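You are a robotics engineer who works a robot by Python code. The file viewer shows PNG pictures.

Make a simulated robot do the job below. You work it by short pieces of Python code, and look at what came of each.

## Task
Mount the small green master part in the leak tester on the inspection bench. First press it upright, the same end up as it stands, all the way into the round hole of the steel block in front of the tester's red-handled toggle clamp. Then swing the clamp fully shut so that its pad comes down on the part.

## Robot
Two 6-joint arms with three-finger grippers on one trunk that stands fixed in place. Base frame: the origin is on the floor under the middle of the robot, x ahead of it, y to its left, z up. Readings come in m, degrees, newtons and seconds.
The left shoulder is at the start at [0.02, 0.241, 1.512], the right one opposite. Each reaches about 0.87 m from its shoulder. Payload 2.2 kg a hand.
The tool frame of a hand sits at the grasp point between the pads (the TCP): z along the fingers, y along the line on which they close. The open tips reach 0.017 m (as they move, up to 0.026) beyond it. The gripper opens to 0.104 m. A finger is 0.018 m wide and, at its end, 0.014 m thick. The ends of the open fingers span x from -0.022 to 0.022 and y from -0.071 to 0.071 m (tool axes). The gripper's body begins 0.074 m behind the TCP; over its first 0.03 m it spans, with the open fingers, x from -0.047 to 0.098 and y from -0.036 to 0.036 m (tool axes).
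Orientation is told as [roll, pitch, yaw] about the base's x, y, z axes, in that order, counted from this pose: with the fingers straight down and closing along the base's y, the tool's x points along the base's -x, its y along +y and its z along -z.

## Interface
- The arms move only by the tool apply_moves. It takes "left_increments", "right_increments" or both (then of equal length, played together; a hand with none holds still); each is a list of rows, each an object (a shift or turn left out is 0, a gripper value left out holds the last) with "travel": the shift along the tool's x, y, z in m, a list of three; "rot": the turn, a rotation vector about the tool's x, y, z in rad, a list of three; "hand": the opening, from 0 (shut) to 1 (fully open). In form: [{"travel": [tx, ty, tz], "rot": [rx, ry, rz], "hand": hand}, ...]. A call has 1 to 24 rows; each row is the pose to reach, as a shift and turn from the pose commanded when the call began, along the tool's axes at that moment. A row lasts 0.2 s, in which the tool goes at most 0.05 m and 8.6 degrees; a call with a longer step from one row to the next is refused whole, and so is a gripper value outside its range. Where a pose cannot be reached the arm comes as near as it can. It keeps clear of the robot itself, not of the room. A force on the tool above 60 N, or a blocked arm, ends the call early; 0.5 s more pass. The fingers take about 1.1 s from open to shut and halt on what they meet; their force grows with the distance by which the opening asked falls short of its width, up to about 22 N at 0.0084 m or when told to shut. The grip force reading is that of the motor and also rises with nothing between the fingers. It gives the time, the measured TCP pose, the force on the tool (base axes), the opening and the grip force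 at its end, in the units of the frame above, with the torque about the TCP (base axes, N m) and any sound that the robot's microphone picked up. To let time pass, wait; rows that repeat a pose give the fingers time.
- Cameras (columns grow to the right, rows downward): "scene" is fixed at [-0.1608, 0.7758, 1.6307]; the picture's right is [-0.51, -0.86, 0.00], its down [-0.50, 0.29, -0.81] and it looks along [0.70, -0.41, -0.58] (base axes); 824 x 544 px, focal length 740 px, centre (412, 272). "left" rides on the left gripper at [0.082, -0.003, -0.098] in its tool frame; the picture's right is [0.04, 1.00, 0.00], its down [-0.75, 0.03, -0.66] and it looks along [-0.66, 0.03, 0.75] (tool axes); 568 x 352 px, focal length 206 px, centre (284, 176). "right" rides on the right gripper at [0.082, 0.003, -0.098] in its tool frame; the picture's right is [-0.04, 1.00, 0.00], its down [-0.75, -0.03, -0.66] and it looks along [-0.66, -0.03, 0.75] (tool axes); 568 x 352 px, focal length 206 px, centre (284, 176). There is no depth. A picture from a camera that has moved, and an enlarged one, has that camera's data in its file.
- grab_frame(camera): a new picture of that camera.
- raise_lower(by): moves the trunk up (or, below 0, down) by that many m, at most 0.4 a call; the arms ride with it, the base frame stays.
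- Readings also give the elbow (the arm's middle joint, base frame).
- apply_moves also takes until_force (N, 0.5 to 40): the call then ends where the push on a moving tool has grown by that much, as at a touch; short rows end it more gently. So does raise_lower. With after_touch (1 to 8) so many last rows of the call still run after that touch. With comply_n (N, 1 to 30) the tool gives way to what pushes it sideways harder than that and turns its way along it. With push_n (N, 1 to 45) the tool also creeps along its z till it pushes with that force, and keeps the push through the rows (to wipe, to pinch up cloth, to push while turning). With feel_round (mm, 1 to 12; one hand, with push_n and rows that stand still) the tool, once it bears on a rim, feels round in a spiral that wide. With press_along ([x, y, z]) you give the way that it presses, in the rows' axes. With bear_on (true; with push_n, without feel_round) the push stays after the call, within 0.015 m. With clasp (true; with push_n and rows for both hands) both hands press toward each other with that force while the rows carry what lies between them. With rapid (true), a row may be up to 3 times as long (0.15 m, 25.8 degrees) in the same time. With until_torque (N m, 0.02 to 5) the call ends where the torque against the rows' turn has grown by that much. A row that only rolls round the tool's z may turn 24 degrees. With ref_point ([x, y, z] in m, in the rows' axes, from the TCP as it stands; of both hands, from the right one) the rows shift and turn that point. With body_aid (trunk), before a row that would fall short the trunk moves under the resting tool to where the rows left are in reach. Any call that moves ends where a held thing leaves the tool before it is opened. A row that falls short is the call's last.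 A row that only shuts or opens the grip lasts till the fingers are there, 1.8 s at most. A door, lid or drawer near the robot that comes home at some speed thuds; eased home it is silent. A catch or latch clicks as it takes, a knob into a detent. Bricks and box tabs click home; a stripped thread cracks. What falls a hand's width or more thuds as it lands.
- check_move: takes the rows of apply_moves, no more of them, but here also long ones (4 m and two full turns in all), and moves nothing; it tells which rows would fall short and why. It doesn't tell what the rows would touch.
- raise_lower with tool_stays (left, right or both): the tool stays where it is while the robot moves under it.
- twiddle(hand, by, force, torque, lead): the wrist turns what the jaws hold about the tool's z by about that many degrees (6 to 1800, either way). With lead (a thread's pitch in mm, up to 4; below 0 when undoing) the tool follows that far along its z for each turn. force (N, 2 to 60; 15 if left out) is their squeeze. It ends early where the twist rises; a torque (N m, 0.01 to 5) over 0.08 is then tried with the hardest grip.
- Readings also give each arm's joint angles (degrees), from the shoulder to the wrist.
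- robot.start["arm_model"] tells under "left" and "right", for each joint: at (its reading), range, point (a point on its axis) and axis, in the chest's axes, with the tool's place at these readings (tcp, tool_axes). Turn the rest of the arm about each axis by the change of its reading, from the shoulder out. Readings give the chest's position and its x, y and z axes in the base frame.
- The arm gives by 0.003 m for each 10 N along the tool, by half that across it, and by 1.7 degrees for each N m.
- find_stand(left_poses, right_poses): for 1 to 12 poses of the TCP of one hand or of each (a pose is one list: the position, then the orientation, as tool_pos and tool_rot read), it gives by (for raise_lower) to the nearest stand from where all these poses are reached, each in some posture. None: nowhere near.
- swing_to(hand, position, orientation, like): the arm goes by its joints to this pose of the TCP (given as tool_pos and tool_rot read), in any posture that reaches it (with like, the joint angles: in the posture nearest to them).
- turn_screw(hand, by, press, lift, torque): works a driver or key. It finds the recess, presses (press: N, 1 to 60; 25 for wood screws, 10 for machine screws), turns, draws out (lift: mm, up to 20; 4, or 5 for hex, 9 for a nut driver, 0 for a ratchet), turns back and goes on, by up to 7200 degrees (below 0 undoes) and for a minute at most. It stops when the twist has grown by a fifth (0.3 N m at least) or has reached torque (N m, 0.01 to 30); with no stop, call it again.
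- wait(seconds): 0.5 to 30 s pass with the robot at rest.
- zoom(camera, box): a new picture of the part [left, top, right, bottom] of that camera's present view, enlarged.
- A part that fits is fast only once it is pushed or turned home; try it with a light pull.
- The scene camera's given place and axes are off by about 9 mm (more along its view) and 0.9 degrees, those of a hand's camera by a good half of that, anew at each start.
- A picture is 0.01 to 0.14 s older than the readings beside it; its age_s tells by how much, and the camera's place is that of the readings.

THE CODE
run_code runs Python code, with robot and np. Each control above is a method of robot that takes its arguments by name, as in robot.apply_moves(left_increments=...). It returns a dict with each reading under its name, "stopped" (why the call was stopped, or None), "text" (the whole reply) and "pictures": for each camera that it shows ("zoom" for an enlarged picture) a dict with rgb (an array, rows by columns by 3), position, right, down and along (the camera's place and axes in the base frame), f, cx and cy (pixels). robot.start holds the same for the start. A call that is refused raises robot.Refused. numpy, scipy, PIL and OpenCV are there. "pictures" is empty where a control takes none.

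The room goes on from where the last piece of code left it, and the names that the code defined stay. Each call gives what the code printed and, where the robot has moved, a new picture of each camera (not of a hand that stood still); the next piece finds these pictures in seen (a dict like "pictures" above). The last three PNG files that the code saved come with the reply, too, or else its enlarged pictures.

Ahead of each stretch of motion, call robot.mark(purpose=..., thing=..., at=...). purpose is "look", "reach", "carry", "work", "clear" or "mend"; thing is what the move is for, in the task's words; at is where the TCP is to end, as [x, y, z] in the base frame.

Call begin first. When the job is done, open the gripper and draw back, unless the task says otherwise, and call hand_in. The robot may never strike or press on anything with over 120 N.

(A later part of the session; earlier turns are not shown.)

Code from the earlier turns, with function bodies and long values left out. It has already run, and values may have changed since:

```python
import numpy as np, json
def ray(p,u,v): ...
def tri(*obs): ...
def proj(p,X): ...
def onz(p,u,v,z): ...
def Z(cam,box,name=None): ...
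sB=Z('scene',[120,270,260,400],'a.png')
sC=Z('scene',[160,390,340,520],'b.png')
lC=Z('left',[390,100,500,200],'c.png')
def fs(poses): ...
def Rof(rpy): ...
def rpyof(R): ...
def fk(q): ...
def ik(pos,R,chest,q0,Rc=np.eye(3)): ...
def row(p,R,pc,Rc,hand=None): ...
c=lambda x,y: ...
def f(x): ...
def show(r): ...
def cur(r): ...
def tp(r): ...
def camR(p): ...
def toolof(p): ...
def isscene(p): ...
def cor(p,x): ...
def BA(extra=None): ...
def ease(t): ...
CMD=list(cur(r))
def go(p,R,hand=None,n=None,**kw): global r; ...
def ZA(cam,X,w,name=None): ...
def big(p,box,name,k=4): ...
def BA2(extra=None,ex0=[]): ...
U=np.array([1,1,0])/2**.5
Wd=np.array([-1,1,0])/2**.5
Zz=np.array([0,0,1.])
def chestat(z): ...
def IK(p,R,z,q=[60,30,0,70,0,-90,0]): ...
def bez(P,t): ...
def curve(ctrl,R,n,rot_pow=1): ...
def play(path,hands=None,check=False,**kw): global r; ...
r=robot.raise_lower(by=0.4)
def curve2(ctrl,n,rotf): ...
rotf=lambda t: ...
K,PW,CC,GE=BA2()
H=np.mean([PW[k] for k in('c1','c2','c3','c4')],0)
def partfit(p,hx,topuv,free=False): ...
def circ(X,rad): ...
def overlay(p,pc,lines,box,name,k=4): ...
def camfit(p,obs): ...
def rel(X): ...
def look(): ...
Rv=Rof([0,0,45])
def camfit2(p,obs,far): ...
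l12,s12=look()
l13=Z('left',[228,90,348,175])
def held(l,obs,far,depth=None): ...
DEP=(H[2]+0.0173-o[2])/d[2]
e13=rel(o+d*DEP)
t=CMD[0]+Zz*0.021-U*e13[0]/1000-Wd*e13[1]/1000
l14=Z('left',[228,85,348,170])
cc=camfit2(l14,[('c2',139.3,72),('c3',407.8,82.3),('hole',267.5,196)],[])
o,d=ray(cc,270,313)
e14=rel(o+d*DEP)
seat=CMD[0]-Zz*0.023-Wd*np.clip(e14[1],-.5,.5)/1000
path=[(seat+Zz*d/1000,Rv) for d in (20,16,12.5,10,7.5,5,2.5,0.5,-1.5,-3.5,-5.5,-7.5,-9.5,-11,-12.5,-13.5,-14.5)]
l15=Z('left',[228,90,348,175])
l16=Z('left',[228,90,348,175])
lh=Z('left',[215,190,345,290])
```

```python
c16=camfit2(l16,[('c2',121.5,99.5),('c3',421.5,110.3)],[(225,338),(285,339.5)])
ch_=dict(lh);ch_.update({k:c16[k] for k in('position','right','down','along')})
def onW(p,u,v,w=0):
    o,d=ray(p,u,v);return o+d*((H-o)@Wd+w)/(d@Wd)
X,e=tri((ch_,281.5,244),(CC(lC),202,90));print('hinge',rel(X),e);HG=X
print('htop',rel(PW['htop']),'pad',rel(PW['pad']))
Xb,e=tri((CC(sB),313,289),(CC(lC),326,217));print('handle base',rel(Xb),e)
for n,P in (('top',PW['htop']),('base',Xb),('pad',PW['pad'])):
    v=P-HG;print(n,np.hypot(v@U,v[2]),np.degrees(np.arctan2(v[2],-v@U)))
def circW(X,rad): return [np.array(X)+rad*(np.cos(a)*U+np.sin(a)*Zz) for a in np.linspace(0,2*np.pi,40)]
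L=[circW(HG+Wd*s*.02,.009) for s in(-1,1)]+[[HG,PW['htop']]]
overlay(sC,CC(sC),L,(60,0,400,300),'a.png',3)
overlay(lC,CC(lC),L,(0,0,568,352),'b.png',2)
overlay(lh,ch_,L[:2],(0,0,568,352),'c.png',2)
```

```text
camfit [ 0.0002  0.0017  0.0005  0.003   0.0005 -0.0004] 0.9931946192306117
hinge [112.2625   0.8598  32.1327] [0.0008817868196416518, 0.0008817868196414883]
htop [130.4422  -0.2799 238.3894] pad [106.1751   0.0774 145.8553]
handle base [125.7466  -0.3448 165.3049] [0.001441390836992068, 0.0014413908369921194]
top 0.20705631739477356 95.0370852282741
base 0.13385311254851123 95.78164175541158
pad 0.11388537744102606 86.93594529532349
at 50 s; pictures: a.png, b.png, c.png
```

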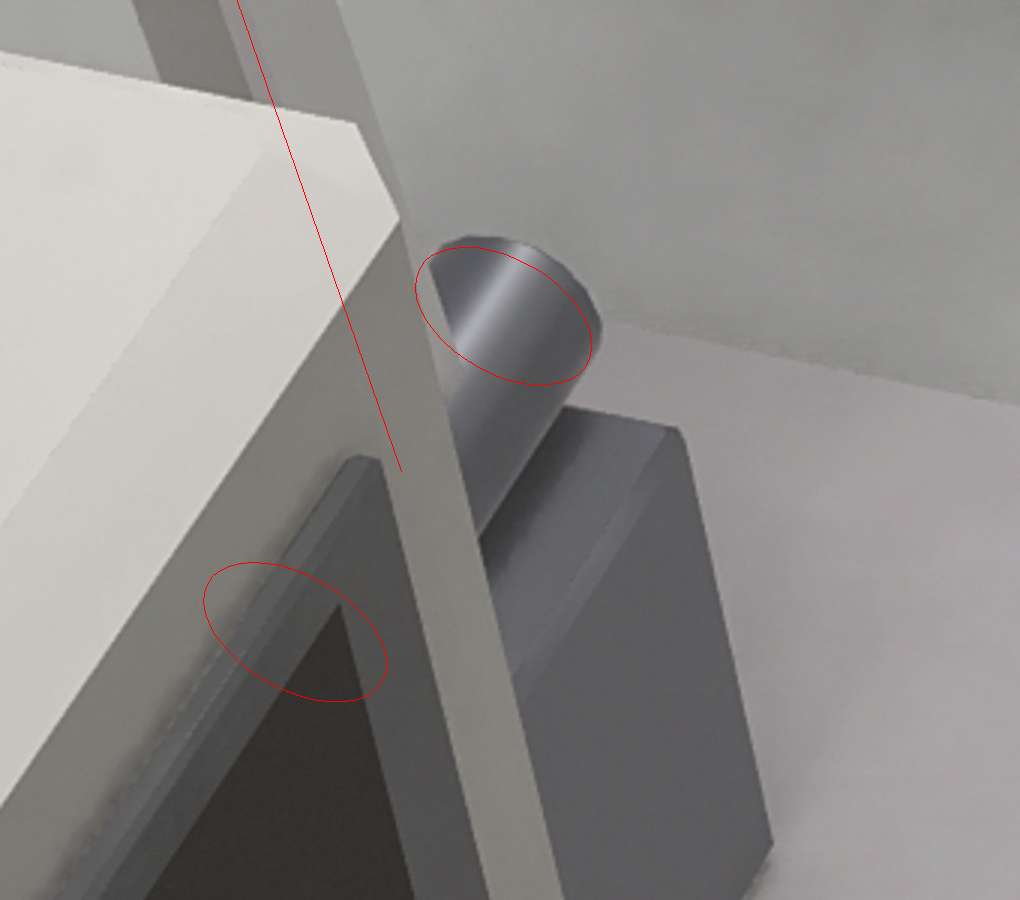

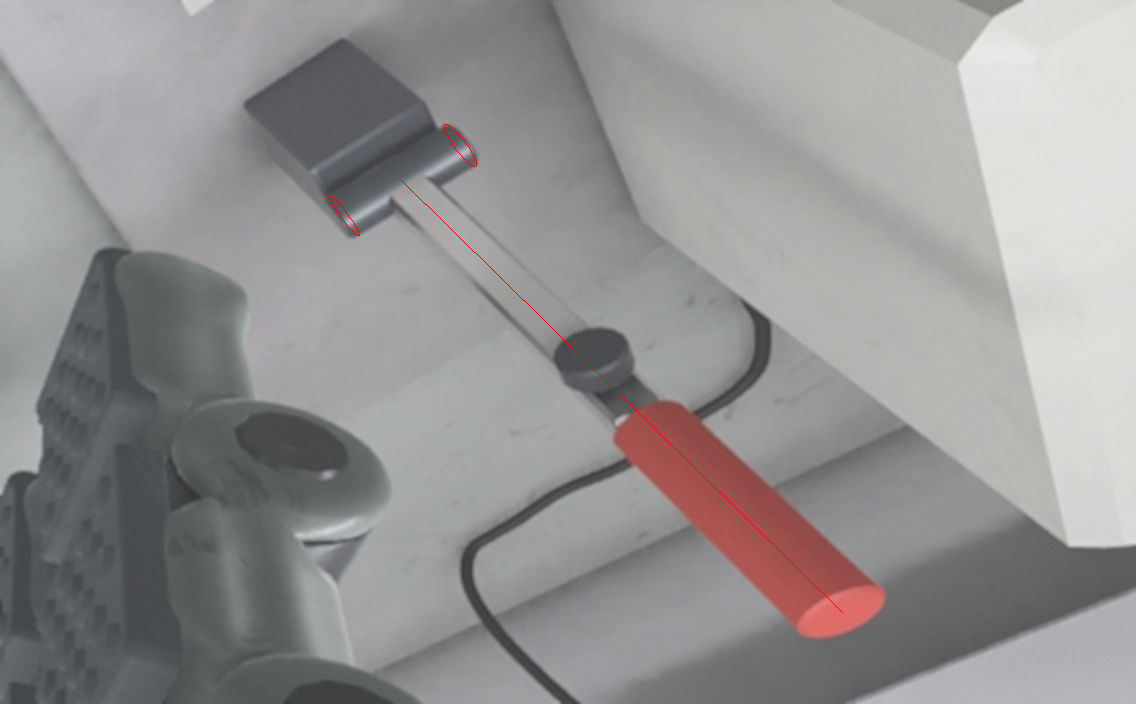

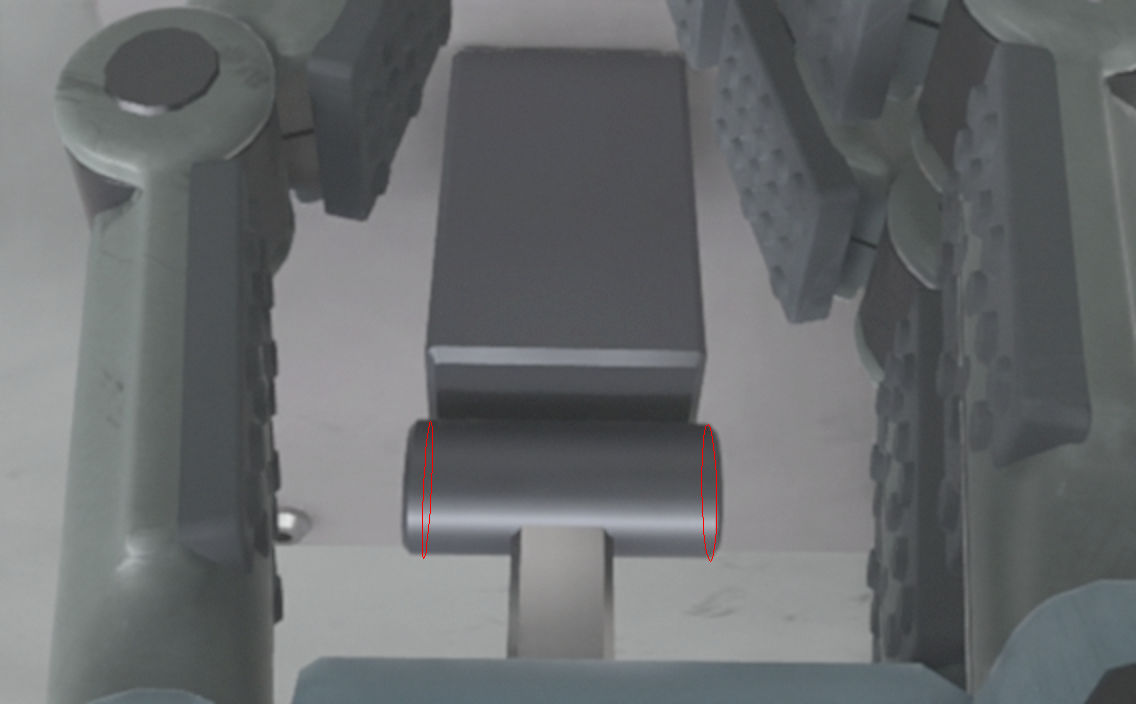

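```python
HG=H+U*0.1123+Zz*0.0325
OFF=CMD[0]-(toolof(l16)[0]+np.array(r['left_tool_pos']))/2;print('cmd-meas',OFF)
PV=np.array([0.002,0,0.0222]);RG=0.185
def lever(a,pitch,off=None):
    R=Rof([0,pitch,45]);X=HG+RG*(-U*np.cos(np.radians(a))+Zz*np.sin(np.radians(a)))
    return X-R@PV+(OFF if off is None else off),R
for a in (95,80,60,45,30,15,0,-4):
    print(a,*[f"| {p} {IK(*lever(a,p),1.412)[:48]}" for p in (-8,-14,-20)])
tg,Rg2=lever(95,-14)
save=[CMD[0].copy(),CMD[1].copy()]
ap=curve2([CMD[0]+Zz*0.17,tg-U*0.15+Zz*0.005,tg],14,lambda t:Rof([0,-14*ease(np.clip((t-.1)/.6,0,1)),45]))
for p,R in ap: print(rel(p).round(0),IK(p,R,1.412))
play(ap+[lever(a,-14) for a in (85,70,55,40,25,10,0,-4)],check=True)
```

```text
cmd-meas [-0.0024 -0.0001 -0.0008]
95 | -8 [  54.   51.   48.   28. -103.   11.] e=0.0000 e | -14 [  44.   54.   59.   35. -100.   17.] e=0.0000 e | -20 [ 36.  58.  68.  40. -94.  23.] e=0.0000 elbow u
80 | -8 [  37.   58.   69.   45. -107.   24.] e=0.0000 e | -14 [  28.   63.   77.   50. -100.   30.] e=0.0000 e | -20 [ 19.  69.  84.  55. -91.  37.] e=0.0000 elbow u
60 | -8 [ 12.  73.  87.  67. -96.  41.] e=0.0000 elbow u | -14 [ -7.  90.  94.  79. -74.  51.] e=0.0003 elbow u | -20 [ -8.  90.  97.  73. -72.  56.] e=0.0114 elbow u
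45 | -8 [-11.  90.  95.  83. -75.  52.] e=0.0045 elbow u | -14 [-12.  90.  99.  76. -73.  57.] e=0.0154 elbow u | -20 [-14.  90. 103.  69. -72.  64.] e=0.0249 elbow u
30 | -8 [-18.  90.  99.  80. -70.  57.] e=0.0113 elbow u | -14 [-19.  90. 103.  73. -69.  64.] e=0.0208 elbow u | -20 [-21.  90. 107.  64. -68.  72.] e=0.0283 elbow u
15 | -8 [-26.  90. 102.  77. -62.  62.] e=0.0071 elbow u | -14 [-28.  90. 106.  68. -61.  70.] e=0.0151 elbow u | -20 [-30.  90. 110.  57. -60.  79.] e=0.0209 elbow u
0 | -8 [-20.  75. 100.  64. -68.  58.] e=0.0000 elbow u | -14 [-30.  83. 105.  60. -57.  69.] e=0.0000 elbow u | -20 [-39.  90. 109.  51. -49.  84.] e=0.0026 elbow u
-4 | -8 [-18.  70.  99.  61. -71.  56.] e=0.0000 elbow u | -14 [-25.  75. 103.  56. -62.  65.] e=0.0000 elbow u | -20 [-32.  79. 107.  48. -56.  75.] e=0.0000 elbow u
len 0.301177833511551 max step 0.027379803046504635
[-2.  1. 40.] [ 11.  54.  72.  52. -90.  31.] e=0.0000 elbow u=0.43 z=1.22
[-2.  1. 54.] [ 11.  55.  74.  54. -92.  32.] e=0.0000 elbow u=0.43 z=1.22
[-2.  1. 75.] [ 11.  57.  76.  56. -93.  33.] e=0.0000 elbow u=0.43 z=1.24
[ -3.   1. 102.] [  9.  61.  80.  59. -93.  37.] e=0.0000 elbow u=0.44 z=1.25
[ -3.   1. 129.] [  6.  66.  85.  63. -91.  41.] e=0.0000 elbow u=0.44 z=1.28
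[ -3.   1. 157.] [  2.  73.  90.  68. -87.  45.] e=0.0000 elbow u=0.44 z=1.31
[ -0.   1. 184.] [ -4.  82.  93.  74. -80.  49.] e=0.0000 elbow u=0.44 z=1.36
[  9.   1. 210.] [ -8.  90.  94.  80. -74.  51.] e=0.0006 elbow u=0.45 z=1.41
[ 29.   1. 228.] [  9.  77.  90.  67. -89.  44.] e=0.0000 elbow u=0.45 z=1.34
[ 55.   2. 235.] [ 21.  68.  83.  57. -97.  36.] e=0.0000 elbow u=0.46 z=1.30
[ 82.   2. 238.] [  31.   61.   75.   48. -100.   28.] e=0.0000 elbow u=0.48 z=1.29
[103.   2. 238.] [  38.   58.   67.   41. -101.   23.] e=0.0000 elbow u=0.49 z=1.29
[116.   2. 238.] [  42.   55.   62.   37. -100.   19.] e=0.0000 elbow u=0.49 z=1.29
[123.   2. 238.] [  44.   54.   59.   35. -100.   17.] e=0.0000 elbow u=0.50 z=1.29
left hand would fall short: row 17, 18, 19, 20, 21, 22 (row 17: the arm can't take that pose from this posture; short by 0.017 m and 0.0 degrees; another posture of the arm reaches the last pose; with body_aid the robot looks for a place from which the rows are in reach)
at 50 s; pictures: scene
```

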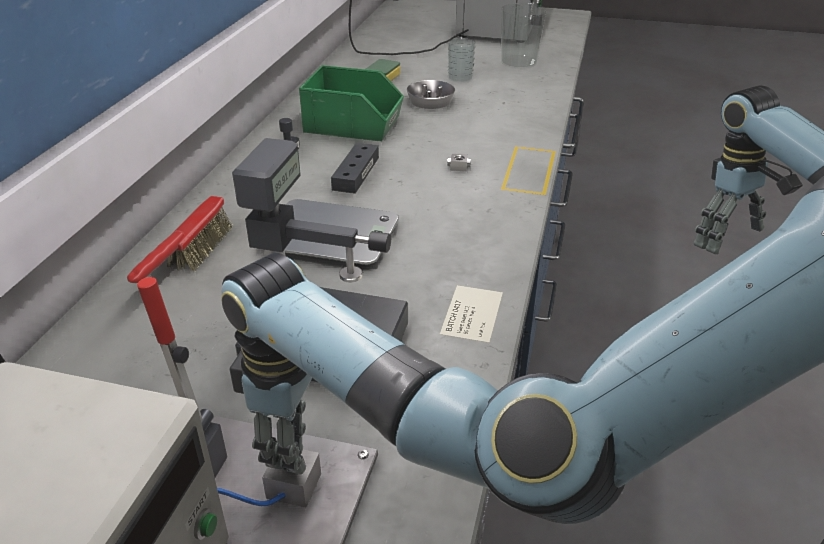

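```python
pit=lambda a:float(np.interp(a,[-5,0,20,40,60,80,95],[3,3,6,6,1,-5,-10]))
for a in (95,80,70,60,50,40,30,20,10,0,-4):
    print(a,pit(a),IK(*lever(a,pit(a)),1.412)[:42],'| high',IK(*lever(a,min(0,pit(a))),1.512)[:42])
tg,Rg2=lever(95,-10)
ap=curve2([CMD[0]+Zz*0.17,tg-U*0.15+Zz*0.005,tg],14,lambda t:Rof([0,-10*ease(np.clip((t-.35)/.65,0,1)),45]))
for p,R in ap: print(rel(p).round(0),IK(p,R,1.412),rel(p+R@[-.047,0,-.074]).round(0))
play(ap+[lever(a,pit(a)) for a in (85,70,55,40,25,10,0,-4)],check=True)
```

```text
95 -10.0 [  51.   52.   52.   30. -102.   13.] e=0. | high [ 43.  49.  47.  32. -90.  13.] e=0.0000 e
80 -5.0 [  41.   56.   64.   42. -109.   21.] e=0. | high [ 32.  53.  60.  42. -97.  21.] e=0.0000 e
70 -2.0 [  34.   59.   71.   50. -111.   27.] e=0. | high [ 25.  55.  67.  48. -99.  25.] e=0.0000 e
60 1.0 [  26.   63.   76.   58. -110.   32.] e=0. | high [ 18.  58.  73.  54. -98.  30.] e=0.0000 e
50 3.5 [  19.   66.   81.   65. -108.   37.] e=0. | high [ 10.  60.  79.  59. -94.  36.] e=0.0000 e
40 6.0 [  12.   67.   84.   70. -105.   40.] e=0. | high [  3.  62.  84.  61. -90.  39.] e=0.0000 e
30 6.0 [  4.  70.  88.  74. -98.  43.] e=0.0000 e | high [ -2.  61.  86.  61. -86.  41.] e=0.0000 e
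20 6.0 [ -1.  70.  89.  74. -93.  44.] e=0.0000 e | high [ -4.  58.  86.  58. -84.  41.] e=0.0000 e
10 4.5 [ -5.  68.  91.  71. -89.  45.] e=0.0000 e | high [ -5.  54.  84.  55. -82.  40.] e=0.0000 e
0 3.0 [ -6.  64.  90.  66. -86.  45.] e=0.0000 e | high [ -3.  50.  80.  51. -80.  37.] e=0.0000 e
-4 3.0 [ -5.  62.  88.  64. -86.  43.] e=0.0000 e | high [ -2.  48.  77.  49. -79.  35.] e=0.0000 e
len 0.30200678789732366 max step 0.027455162536120334
[-2.  1. 40.] [ 11.  54.  72.  52. -90.  31.] e=0.0000 elbow u=0.43 z=1.22 [ 45.   1. 114.]
[-2.  1. 54.] [ 11.  55.  74.  54. -92.  32.] e=0.0000 elbow u=0.43 z=1.22 [ 45.   1. 128.]
[-2.  1. 75.] [ 11.  57.  76.  56. -93.  33.] e=0.0000 elbow u=0.43 z=1.24 [ 45.   1. 149.]
[ -3.   1. 102.] [ 11.  60.  79.  59. -95.  35.] e=0.0000 elbow u=0.44 z=1.25 [ 44.   1. 176.]
[ -3.   1. 130.] [ 11.  63.  81.  62. -97.  37.] e=0.0000 elbow u=0.44 z=1.27 [ 44.   1. 204.]
[ -3.   1. 157.] [ 12.  66.  83.  64. -99.  38.] e=0.0000 elbow u=0.45 z=1.28 [ 44.   1. 231.]
[  0.   1. 184.] [  14.   68.   84.   66. -100.   39.] e=0.0000 elbow u=0.45 z=1.29 [ 46.   1. 259.]
[ 10.   1. 210.] [  17.   69.   84.   65. -102.   39.] e=0.0000 elbow u=0.46 z=1.30 [ 53.   1. 286.]
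[ 30.   1. 228.] [  23.   66.   81.   59. -105.   35.] e=0.0000 elbow u=0.47 z=1.30 [ 70.   1. 306.]
[ 56.   2. 236.] [  31.   62.   75.   51. -107.   29.] e=0.0000 elbow u=0.48 z=1.29 [ 94.   2. 315.]
[ 84.   2. 238.] [  38.   58.   68.   43. -106.   23.] e=0.0000 elbow u=0.49 z=1.29 [119.   2. 319.]
[104.   2. 239.] [  44.   55.   61.   37. -105.   18.] e=0.0000 elbow u=0.50 z=1.29 [138.   2. 320.]
[118.   2. 238.] [  48.   53.   55.   33. -103.   15.] e=0.0000 elbow u=0.50 z=1.30 [151.   2. 319.]
[125.   2. 238.] [  51.   52.   52.   30. -102.   13.] e=0.0000 elbow u=0.51 z=1.30 [158.   2. 319.]
every row is in reach
at 50 s; pictures: scene
```

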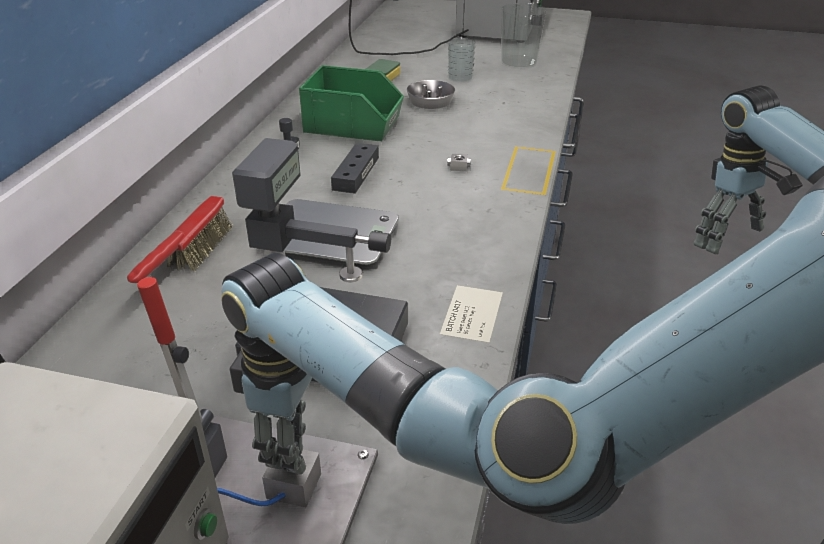

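```python
OFF=np.array([-0.0019,-0.0002,-0.001])
robot.mark(purpose='clear',thing='small green master part',at=(seat-Zz*0.001).tolist())
play([(seat-Zz*0.001,Rv)]*2,hands=[0.0,0.26])
tg,Rg2=lever(95,-10)
ap=curve2([CMD[0]+Zz*0.17,tg-U*0.15+Zz*0.005,tg],14,lambda t:Rof([0,-10*ease(np.clip((t-.35)/.65,0,1)),45]))
robot.mark(purpose='reach',thing='red handle of the toggle clamp',at=tg.tolist())
play(ap,hands=[0.3,0.35]+[0.42]*12)
l17=Z('left',[204,85,364,225]);big(l17,(0,0,568,352),'a.png',2)
s17=ZA('scene',H+[0,0,0.01],110);overlay(s17,CC(s17),[circ(H+[0,0,.0173],.0034),circ(H+[0,0,.0173],.0053)],(262,150,562,400),'b.png',3)
s17h=ZA('scene',tg-Zz*0.01,200,'c.png')
```

```text
stopped: None
time_s: 50.5
left_tool_pos: [0.3948, 0.6202, 0.9812]
left_tool_rot: [0.0, 0.1, 44.9]
left_contact_force: [-0.9, 0.1, 0.1]
left_wrist_torque: [0.02, 0.0, 0.03]
left_gripper_width: 0.0268
left_grip_force: 0.1
left_joint angles: [12.2, 52.5, 0.0, 70.8, 50.9, -90.0, 29.8]
left_elbow: [0.0913, 0.5157, 1.2131]
left joints allow a turn about the tool's z of: [200.0, -140.0]
trunk travel left (down, up): [-0.604, 0.138]
chest position: [0.0014, 0.0009, 1.4121]
chest axes: [[1.0, 0.0, -0.0047], [-0.0001, 1.0, -0.0005], [0.0047, 0.0005, 1.0]]
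len 0.3034354812125655 max step 0.027585043746596868
stopped: None
time_s: 53.8
left_tool_pos: [0.4818, 0.7082, 1.1895]
left_tool_rot: [0.1, -9.7, 44.7]
left_contact_force: [0.3, -0.1, 0.4]
left_wrist_torque: [-0.02, -0.02, 0.02]
left_gripper_width: 0.0441
left_grip_force: 0.1
left_joint angles: [51.7, 51.7, 0.0, 51.8, 29.5, -102.6, 12.6]
left_elbow: [0.2098, 0.5095, 1.3017]
left joints allow a turn about the tool's z of: [180.0, -160.0]
trunk travel left (down, up): [-0.604, 0.138]
chest position: [0.0011, 0.0006, 1.4121]
chest axes: [[1.0, 0.0, -0.0045], [0.0, 1.0, -0.0002], [0.0045, 0.0002, 1.0]]
at 54 s; pictures: scene, left, a.png, b.png, c.png
```

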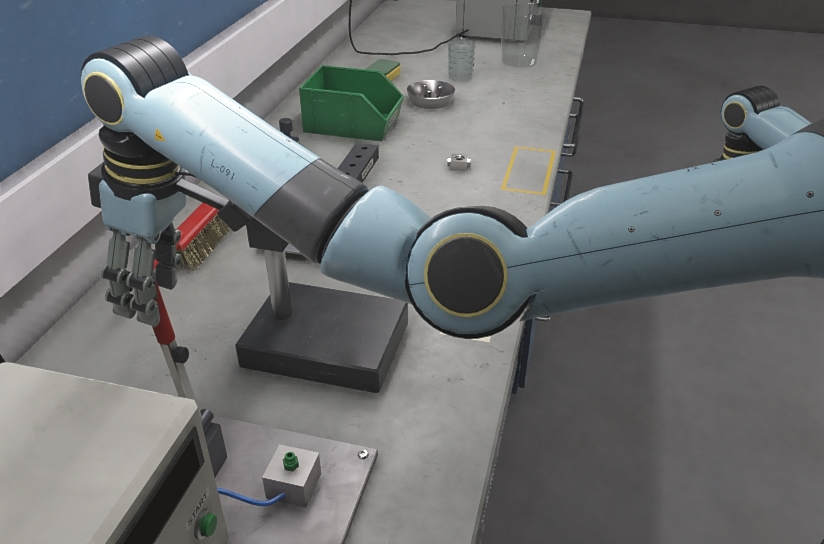

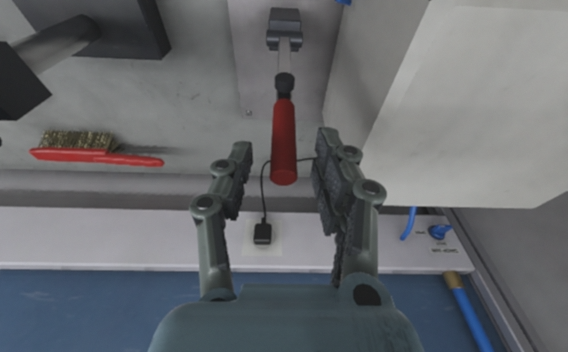

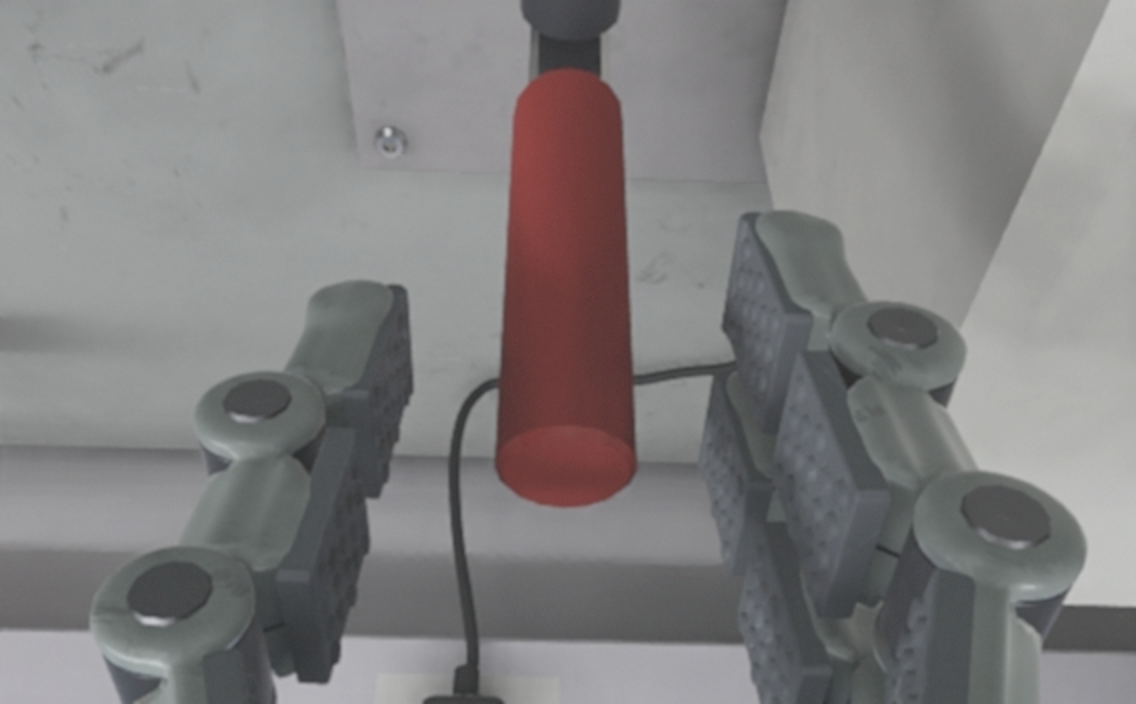

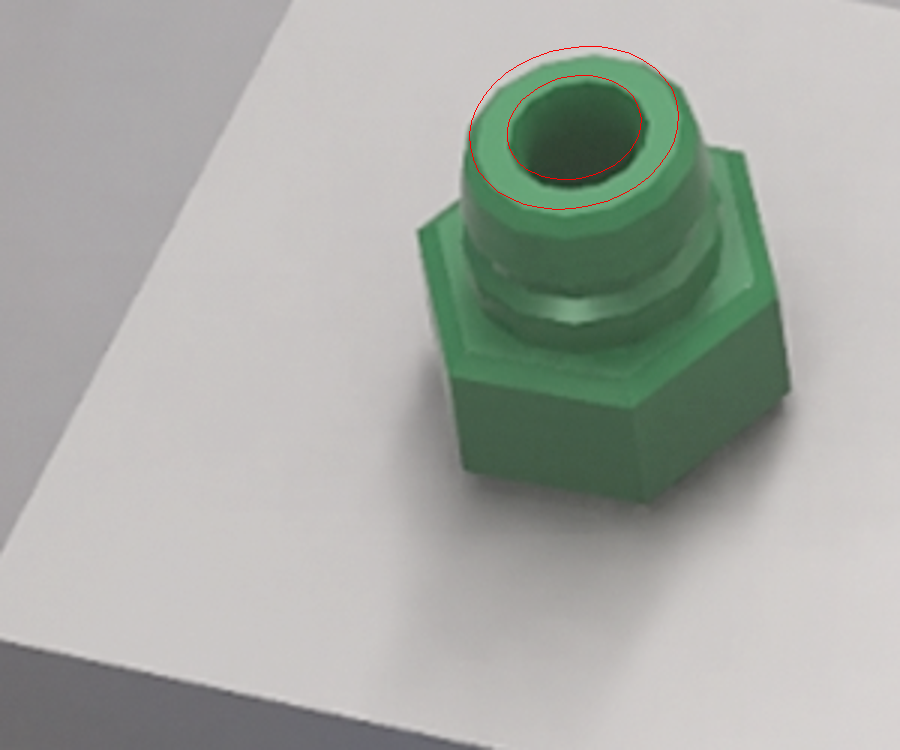

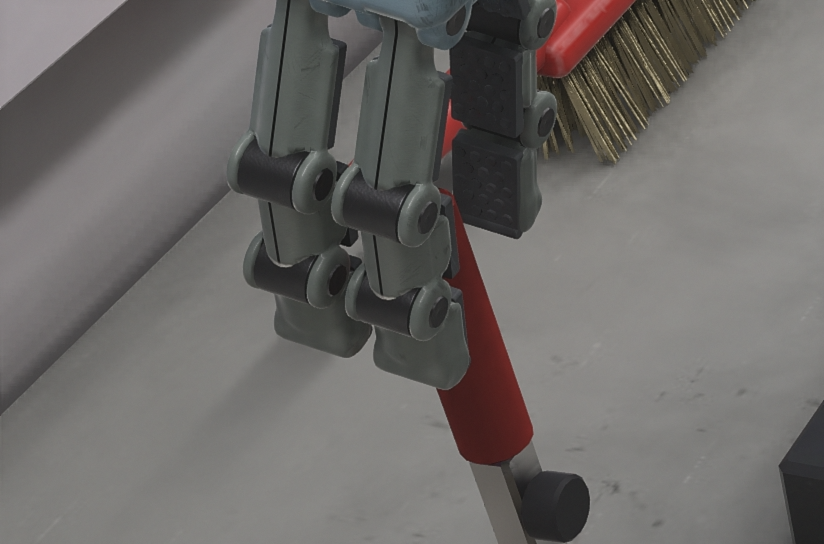

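```python
Tt=toolof(l17);X,e=tri((cor(l17,K),283,233),(CC(sB),232,50));ht=Tt[1].T@(X-Tt[0]);ax=Tt[1].T@(X-HG)/np.linalg.norm(X-HG)
gp=ht+ax*(0.0222-ht[2])/ax[2];print('handle top',rel(X),e,'axis at the tips',gp)
assert abs(gp[0]-0.002)<0.004 and abs(gp[1])<0.003
robot.mark(purpose='reach',thing='red handle of the toggle clamp',at=CMD[0].tolist())
play([(CMD[0],CMD[1])],hands=[0.0])
assert r['left_gripper_width']>0.012
n=20;v=np.minimum(1,np.minimum(np.arange(1,n+1),np.arange(n,0,-1))/4);angs=95-75*np.cumsum(v)/v.sum()
path=[lever(a,pit(a)) for a in angs]
robot.mark(purpose='work',thing='toggle clamp, swung shut',at=lever(0,3)[0].tolist())
play(path)
l18=Z('left',[204,85,364,225]);big(l18,(0,0,568,352),'a.png',2)
s18=ZA('scene',H+[0,0,0.05],260,'b.png')
```

```text
handle top [129.8479  -0.0363 237.7765] [0.0009616132728247703, 0.0009616132728244977] axis at the tips [ 0.0011 -0.0001  0.0222]
stopped: None
time_s: 55.1
left_tool_pos: [0.4832, 0.7084, 1.189]
left_tool_rot: [0.1, -9.7, 44.6]
left_contact_force: [-0.4, -1.9, -0.7]
left_mean force: [-0.12, -0.57, -0.35]
left_wrist_torque: [-0.01, 0.0, -0.03]
left_gripper_width: 0.0197
left_grip_force: 21.4
left_joint angles: [51.9, 51.6, 0.0, 51.5, 29.3, -102.5, 12.3]
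left_elbow: [0.2098, 0.5095, 1.3017]
left joints allow a turn about the tool's z of: [180.0, -160.0]
trunk travel left (down, up): [-0.604, 0.138]
chest position: [0.0014, 0.0006, 1.4121]
chest axes: [[1.0, -0.0001, -0.0047], [0.0001, 1.0, -0.0002], [0.0047, 0.0002, 1.0]]
stopped: None
time_s: 59.5
left_tool_pos: [0.3519, 0.5786, 1.069]
left_tool_rot: [-0.1, 5.7, 44.8]
left_contact_force: [0.4, -1.7, 1.0]
left_wrist_torque: [0.04, -0.05, -0.04]
left_gripper_width: 0.0204
left_grip_force: 22.0
left_joint angles: [-0.4, 70.1, 0.0, 89.8, 74.1, -93.2, 44.7]
left_elbow: [0.0474, 0.5648, 1.2948]
left joints allow a turn about the tool's z of: [210.0, -120.0]
trunk travel left (down, up): [-0.604, 0.138]
chest position: [0.0011, 0.0005, 1.4121]
chest axes: [[1.0, 0.0, -0.0045], [0.0, 1.0, -0.0001], [0.0045, 0.0001, 1.0]]
at 59 s; pictures: scene, left, a.png, b.png
```

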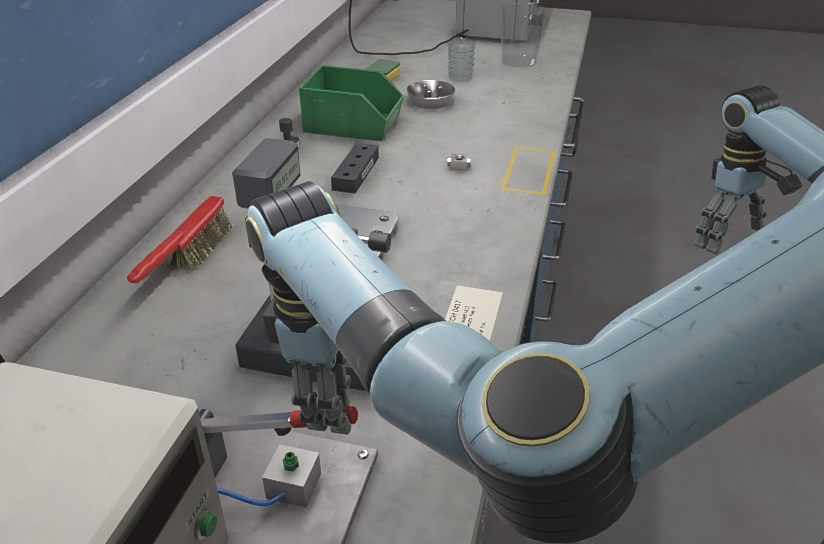

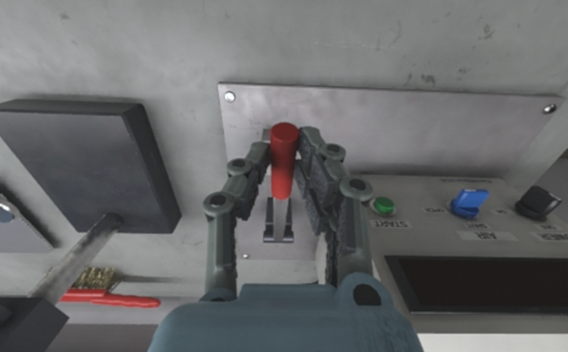

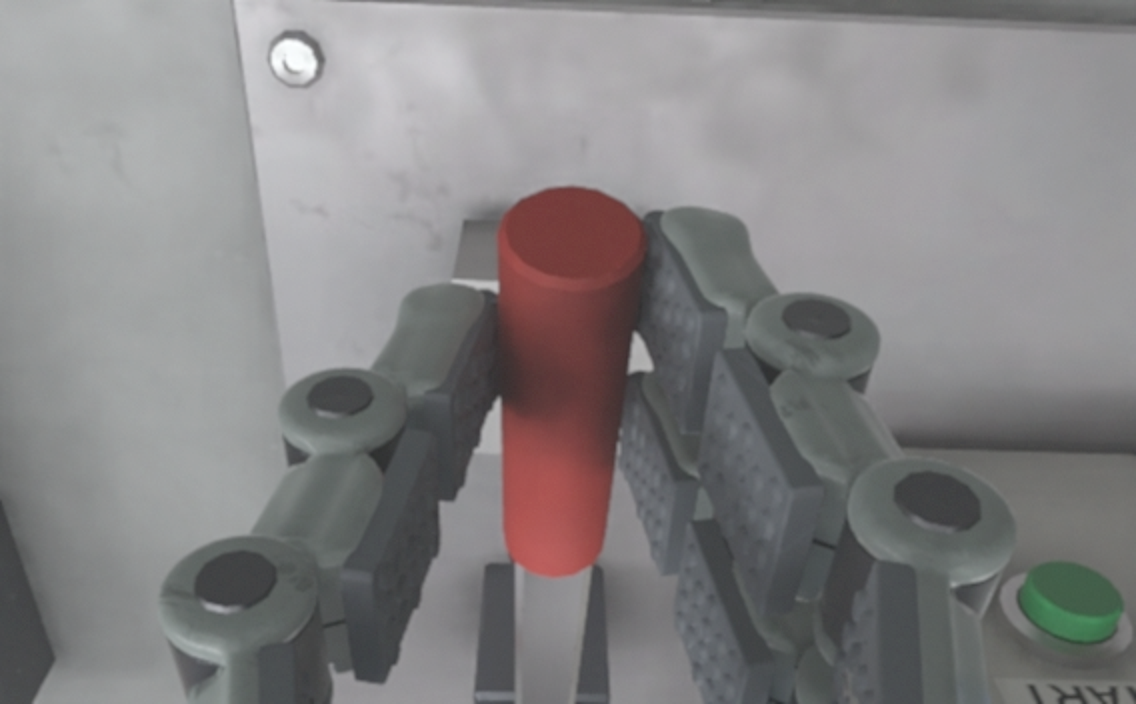

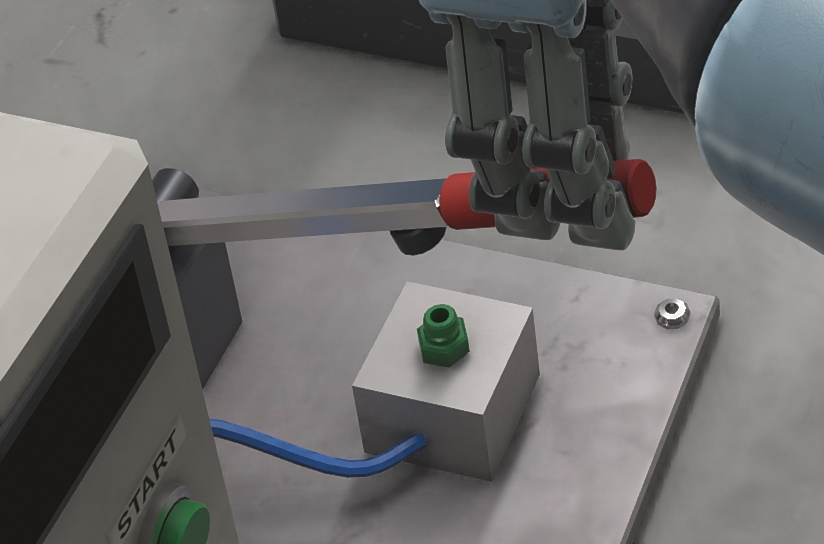

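```python
angs=[18.5,17,15.5,14,12.5,11,9.5,8,6.5,5,3.7,2.5,1.5,0.7,0,-0.7,-1.4,-2.1,-2.7]
play([lever(a,pit(a)) for a in angs],until_force=22)
print([l for l in r['text'].split('\n') if 'sound' in l.lower()], [k for k in r if not k.startswith(('left','right'))])
l19=Z('left',[204,85,364,225]);big(l19,(0,0,568,352),'a.png',2)
s19=ZA('scene',H+[0,0,0.03],260,'b.png')
def ang_now():
    p,R=cur(r);v=p+R@PV-HG;return np.degrees(np.arctan2(v[2],-v@U))
print('angle',ang_now())
```

```text
stopped: stopped in row 13 (left hand): the force on the tool changed by as much as was asked; the commanded pose now lies on the row's line, as far along as the tool got
time_s: 62.6
left_tool_pos: [0.3438, 0.57, 1.0072]
left_tool_rot: [-0.1, 3.4, 45.0]
left_contact_force: [2.7, -2.9, -1.6]
left_wrist_torque: [-0.1, 0.0, 0.0]
left_gripper_width: 0.0204
left_grip_force: 22.0
left_joint angles: [-5.3, 64.7, 0.0, 90.0, 67.2, -86.8, 44.8]
left_elbow: [0.0409, 0.5534, 1.2642]
left joints allow a turn about the tool's z of: [210.0, -120.0]
trunk travel left (down, up): [-0.603, 0.138]
chest position: [0.0019, 0.001, 1.4112]
chest axes: [[1.0, -0.0001, -0.0051], [0.0001, 1.0, -0.0004], [0.0051, 0.0004, 1.0]]
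heard: click
stopped in row 13 (left hand): the force on the tool changed by as much as was asked; the commanded pose now lies on the row's line, as far along as the tool got
[] ['stopped', 'text', 'time_s', 'trunk travel left (down, up)', 'chest position', 'chest axes', 'heard', 'stopped in row 13 (left hand)', 'pictures']
angle 1.0877880573728067
at 63 s; pictures: scene, left, a.png, b.png
```

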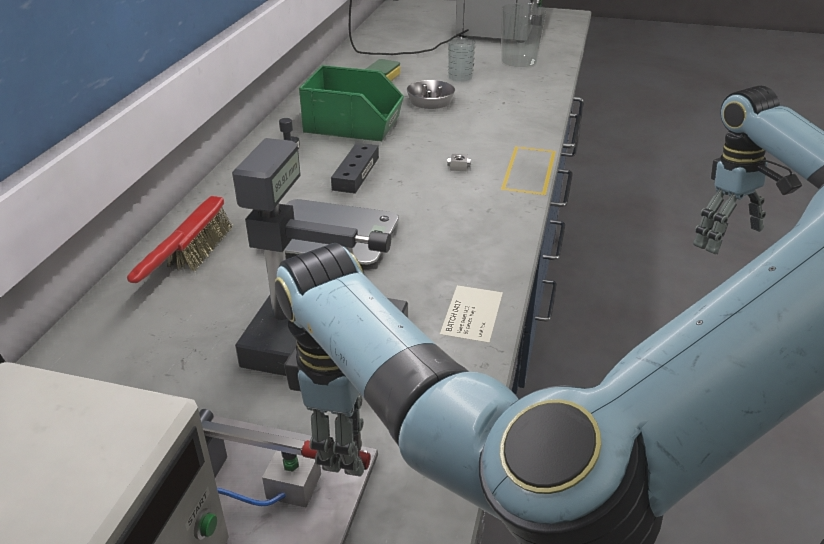

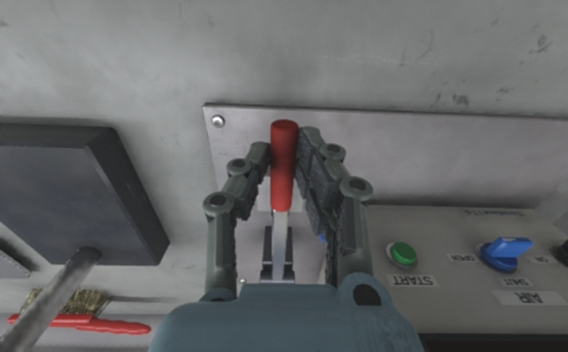

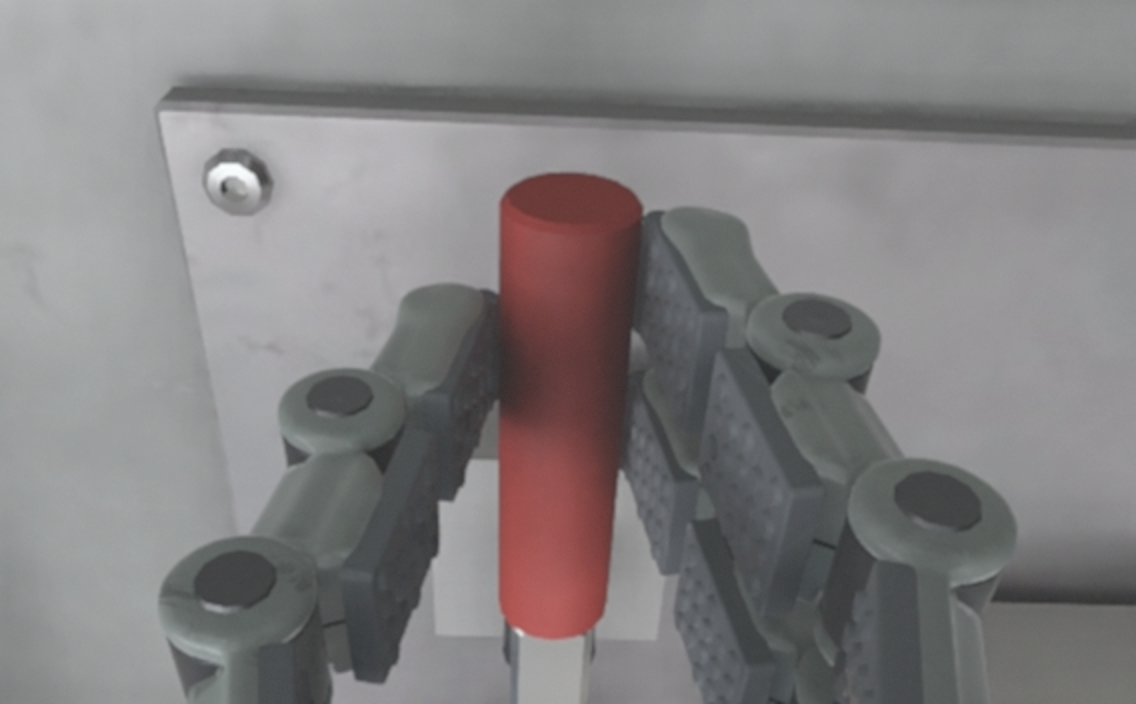

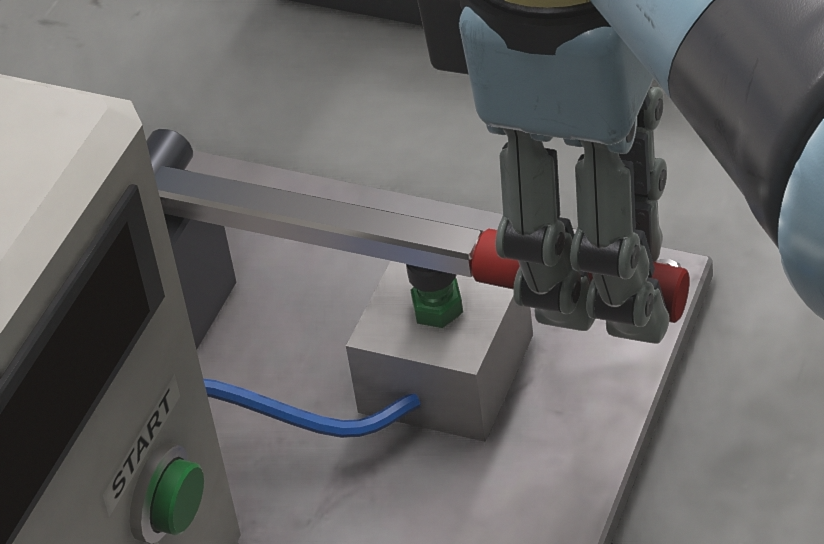

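```python
SB=[250,425,330,485]
sa=Z('scene',SB);big(sa,(0,0,824,544),'a.png',1)
p0=CMD[0].copy()
play([(p0-Zz*d/1000,CMD[1]) for d in (1.2,2.4,3.6,4.8,6,7)],until_force=14)
print('angle',ang_now())
sb=Z('scene',SB);big(sb,(0,0,824,544),'b.png',1)
```

```text
stopped: None
time_s: 64.0
left_tool_pos: [0.3438, 0.5699, 1.007]
left_tool_rot: [0.0, 3.4, 44.8]
left_contact_force: [-0.3, -2.0, 7.3]
left_wrist_torque: [-0.05, 0.03, 0.04]
left_gripper_width: 0.0204
left_grip_force: 22.4
left_joint angles: [-4.7, 64.0, 0.0, 89.5, 66.5, -87.3, 44.3]
left_elbow: [0.0389, 0.5515, 1.2606]
left joints allow a turn about the tool's z of: [210.0, -120.0]
trunk travel left (down, up): [-0.603, 0.138]
chest position: [-0.0002, 0.0001, 1.4114]
chest axes: [[1.0, 0.0001, -0.004], [-0.0001, 1.0, 0.0009], [0.004, -0.0009, 1.0]]
angle 1.0256569239151831
at 64 s; pictures: scene, a.png, b.png
```

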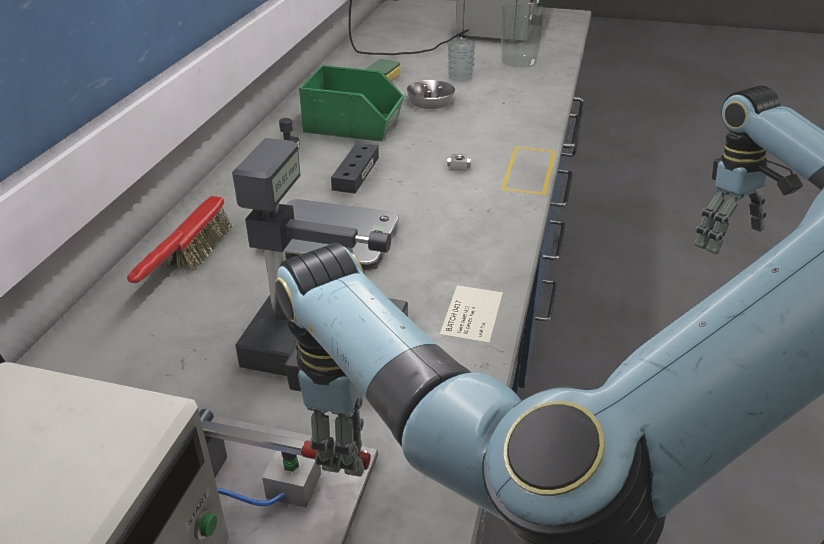

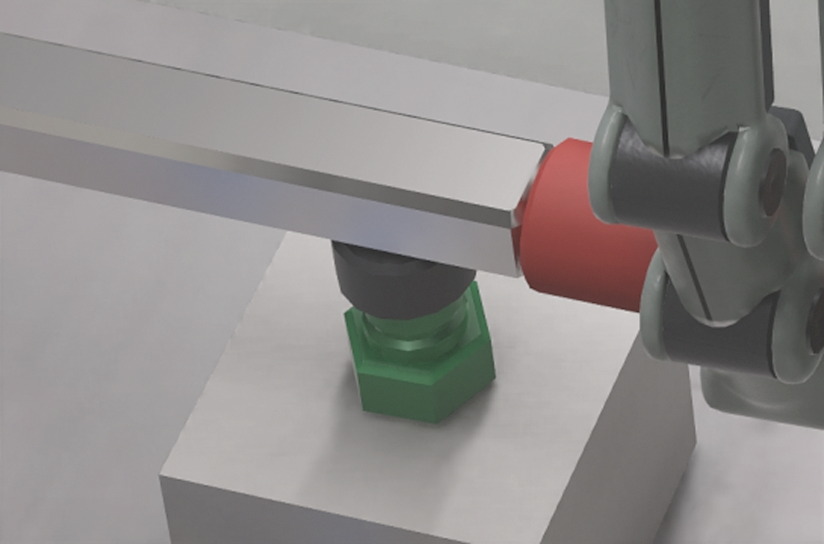

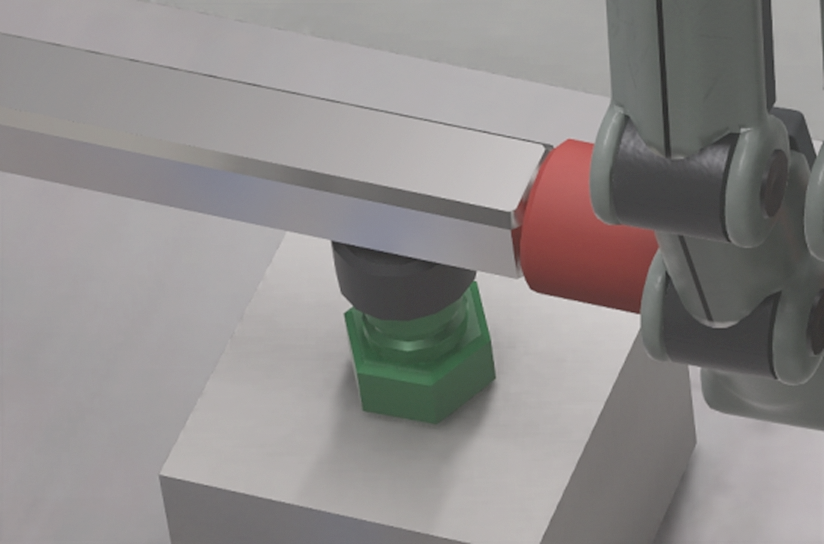

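```python
p1=CMD[0]+Zz*0.004;R1=CMD[1].copy()
end=p1+Zz*0.09-U*0.07-Wd*0.06
ret=[(bez([p1,p1+Zz*0.075,end],ease((i+1)/9)),R1) for i in range(9)]
print(IK(end,R1,1.412));play(ret,check=True)
assert 'every row' in robot.check_move(left_increments=[row(p,R,*CMD) for p,R in ret])['text']
robot.mark(purpose='clear',thing='red handle of the toggle clamp',at=end.tolist())
play([(p1,R1),(p1,R1)],hands=[0.0,0.42])
play(ret,hands=[0.45,0.5,0.55,0.6,0.7,0.8,0.9,1,1])
sf=Z('scene',SB);big(sf,(0,0,824,544),'a.png',1)
sg=ZA('scene',H+[0,0,0.03],260,'b.png')
lf=ZA('left',H+[0,0,0.02],150);big(lf,(0,0,568,352),'c.png',2)
```

```text
[ -8.  76. 112.  77. -89.  66.] e=0.0000 elbow u=0.43 z=1.32
every row is in reach
stopped: None
time_s: 65.7
left_tool_pos: [0.3431, 0.5703, 1.0069]
left_tool_rot: [0.0, 3.4, 44.9]
left_contact_force: [-0.5, 0.3, -0.6]
left_wrist_torque: [-0.01, -0.01, -0.02]
left_gripper_width: 0.0442
left_grip_force: 0.1
left_joint angles: [-5.0, 64.3, 0.0, 89.8, 66.7, -87.1, 44.6]
left_elbow: [0.0382, 0.5463, 1.2585]
left joints allow a turn about the tool's z of: [210.0, -120.0]
trunk travel left (down, up): [-0.603, 0.138]
chest position: [0.0012, 0.0006, 1.4117]
chest axes: [[1.0, 0.0, -0.0045], [0.0, 1.0, -0.0002], [0.0045, 0.0002, 1.0]]
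stopped: None
time_s: 67.9
left_tool_pos: [0.3368, 0.4783, 1.0953]
left_tool_rot: [-0.2, 3.3, 45.0]
left_contact_force: [-0.2, 1.2, -0.1]
left_wrist_torque: [0.03, -0.02, 0.02]
left_gripper_width: 0.1039
left_grip_force: 0.0
left_joint angles: [-8.0, 77.1, 0.0, 112.1, 78.1, -88.4, 66.4]
left_elbow: [0.0388, 0.5776, 1.3312]
left joints allow a turn about the tool's z of: [230.0, -100.0]
trunk travel left (down, up): [-0.603, 0.138]
chest position: [0.0013, 0.0007, 1.4117]
chest axes: [[1.0, 0.0, -0.0045], [0.0, 1.0, -0.0002], [0.0045, 0.0002, 1.0]]
at 68 s; pictures: scene, left, a.png, b.png, c.png
```

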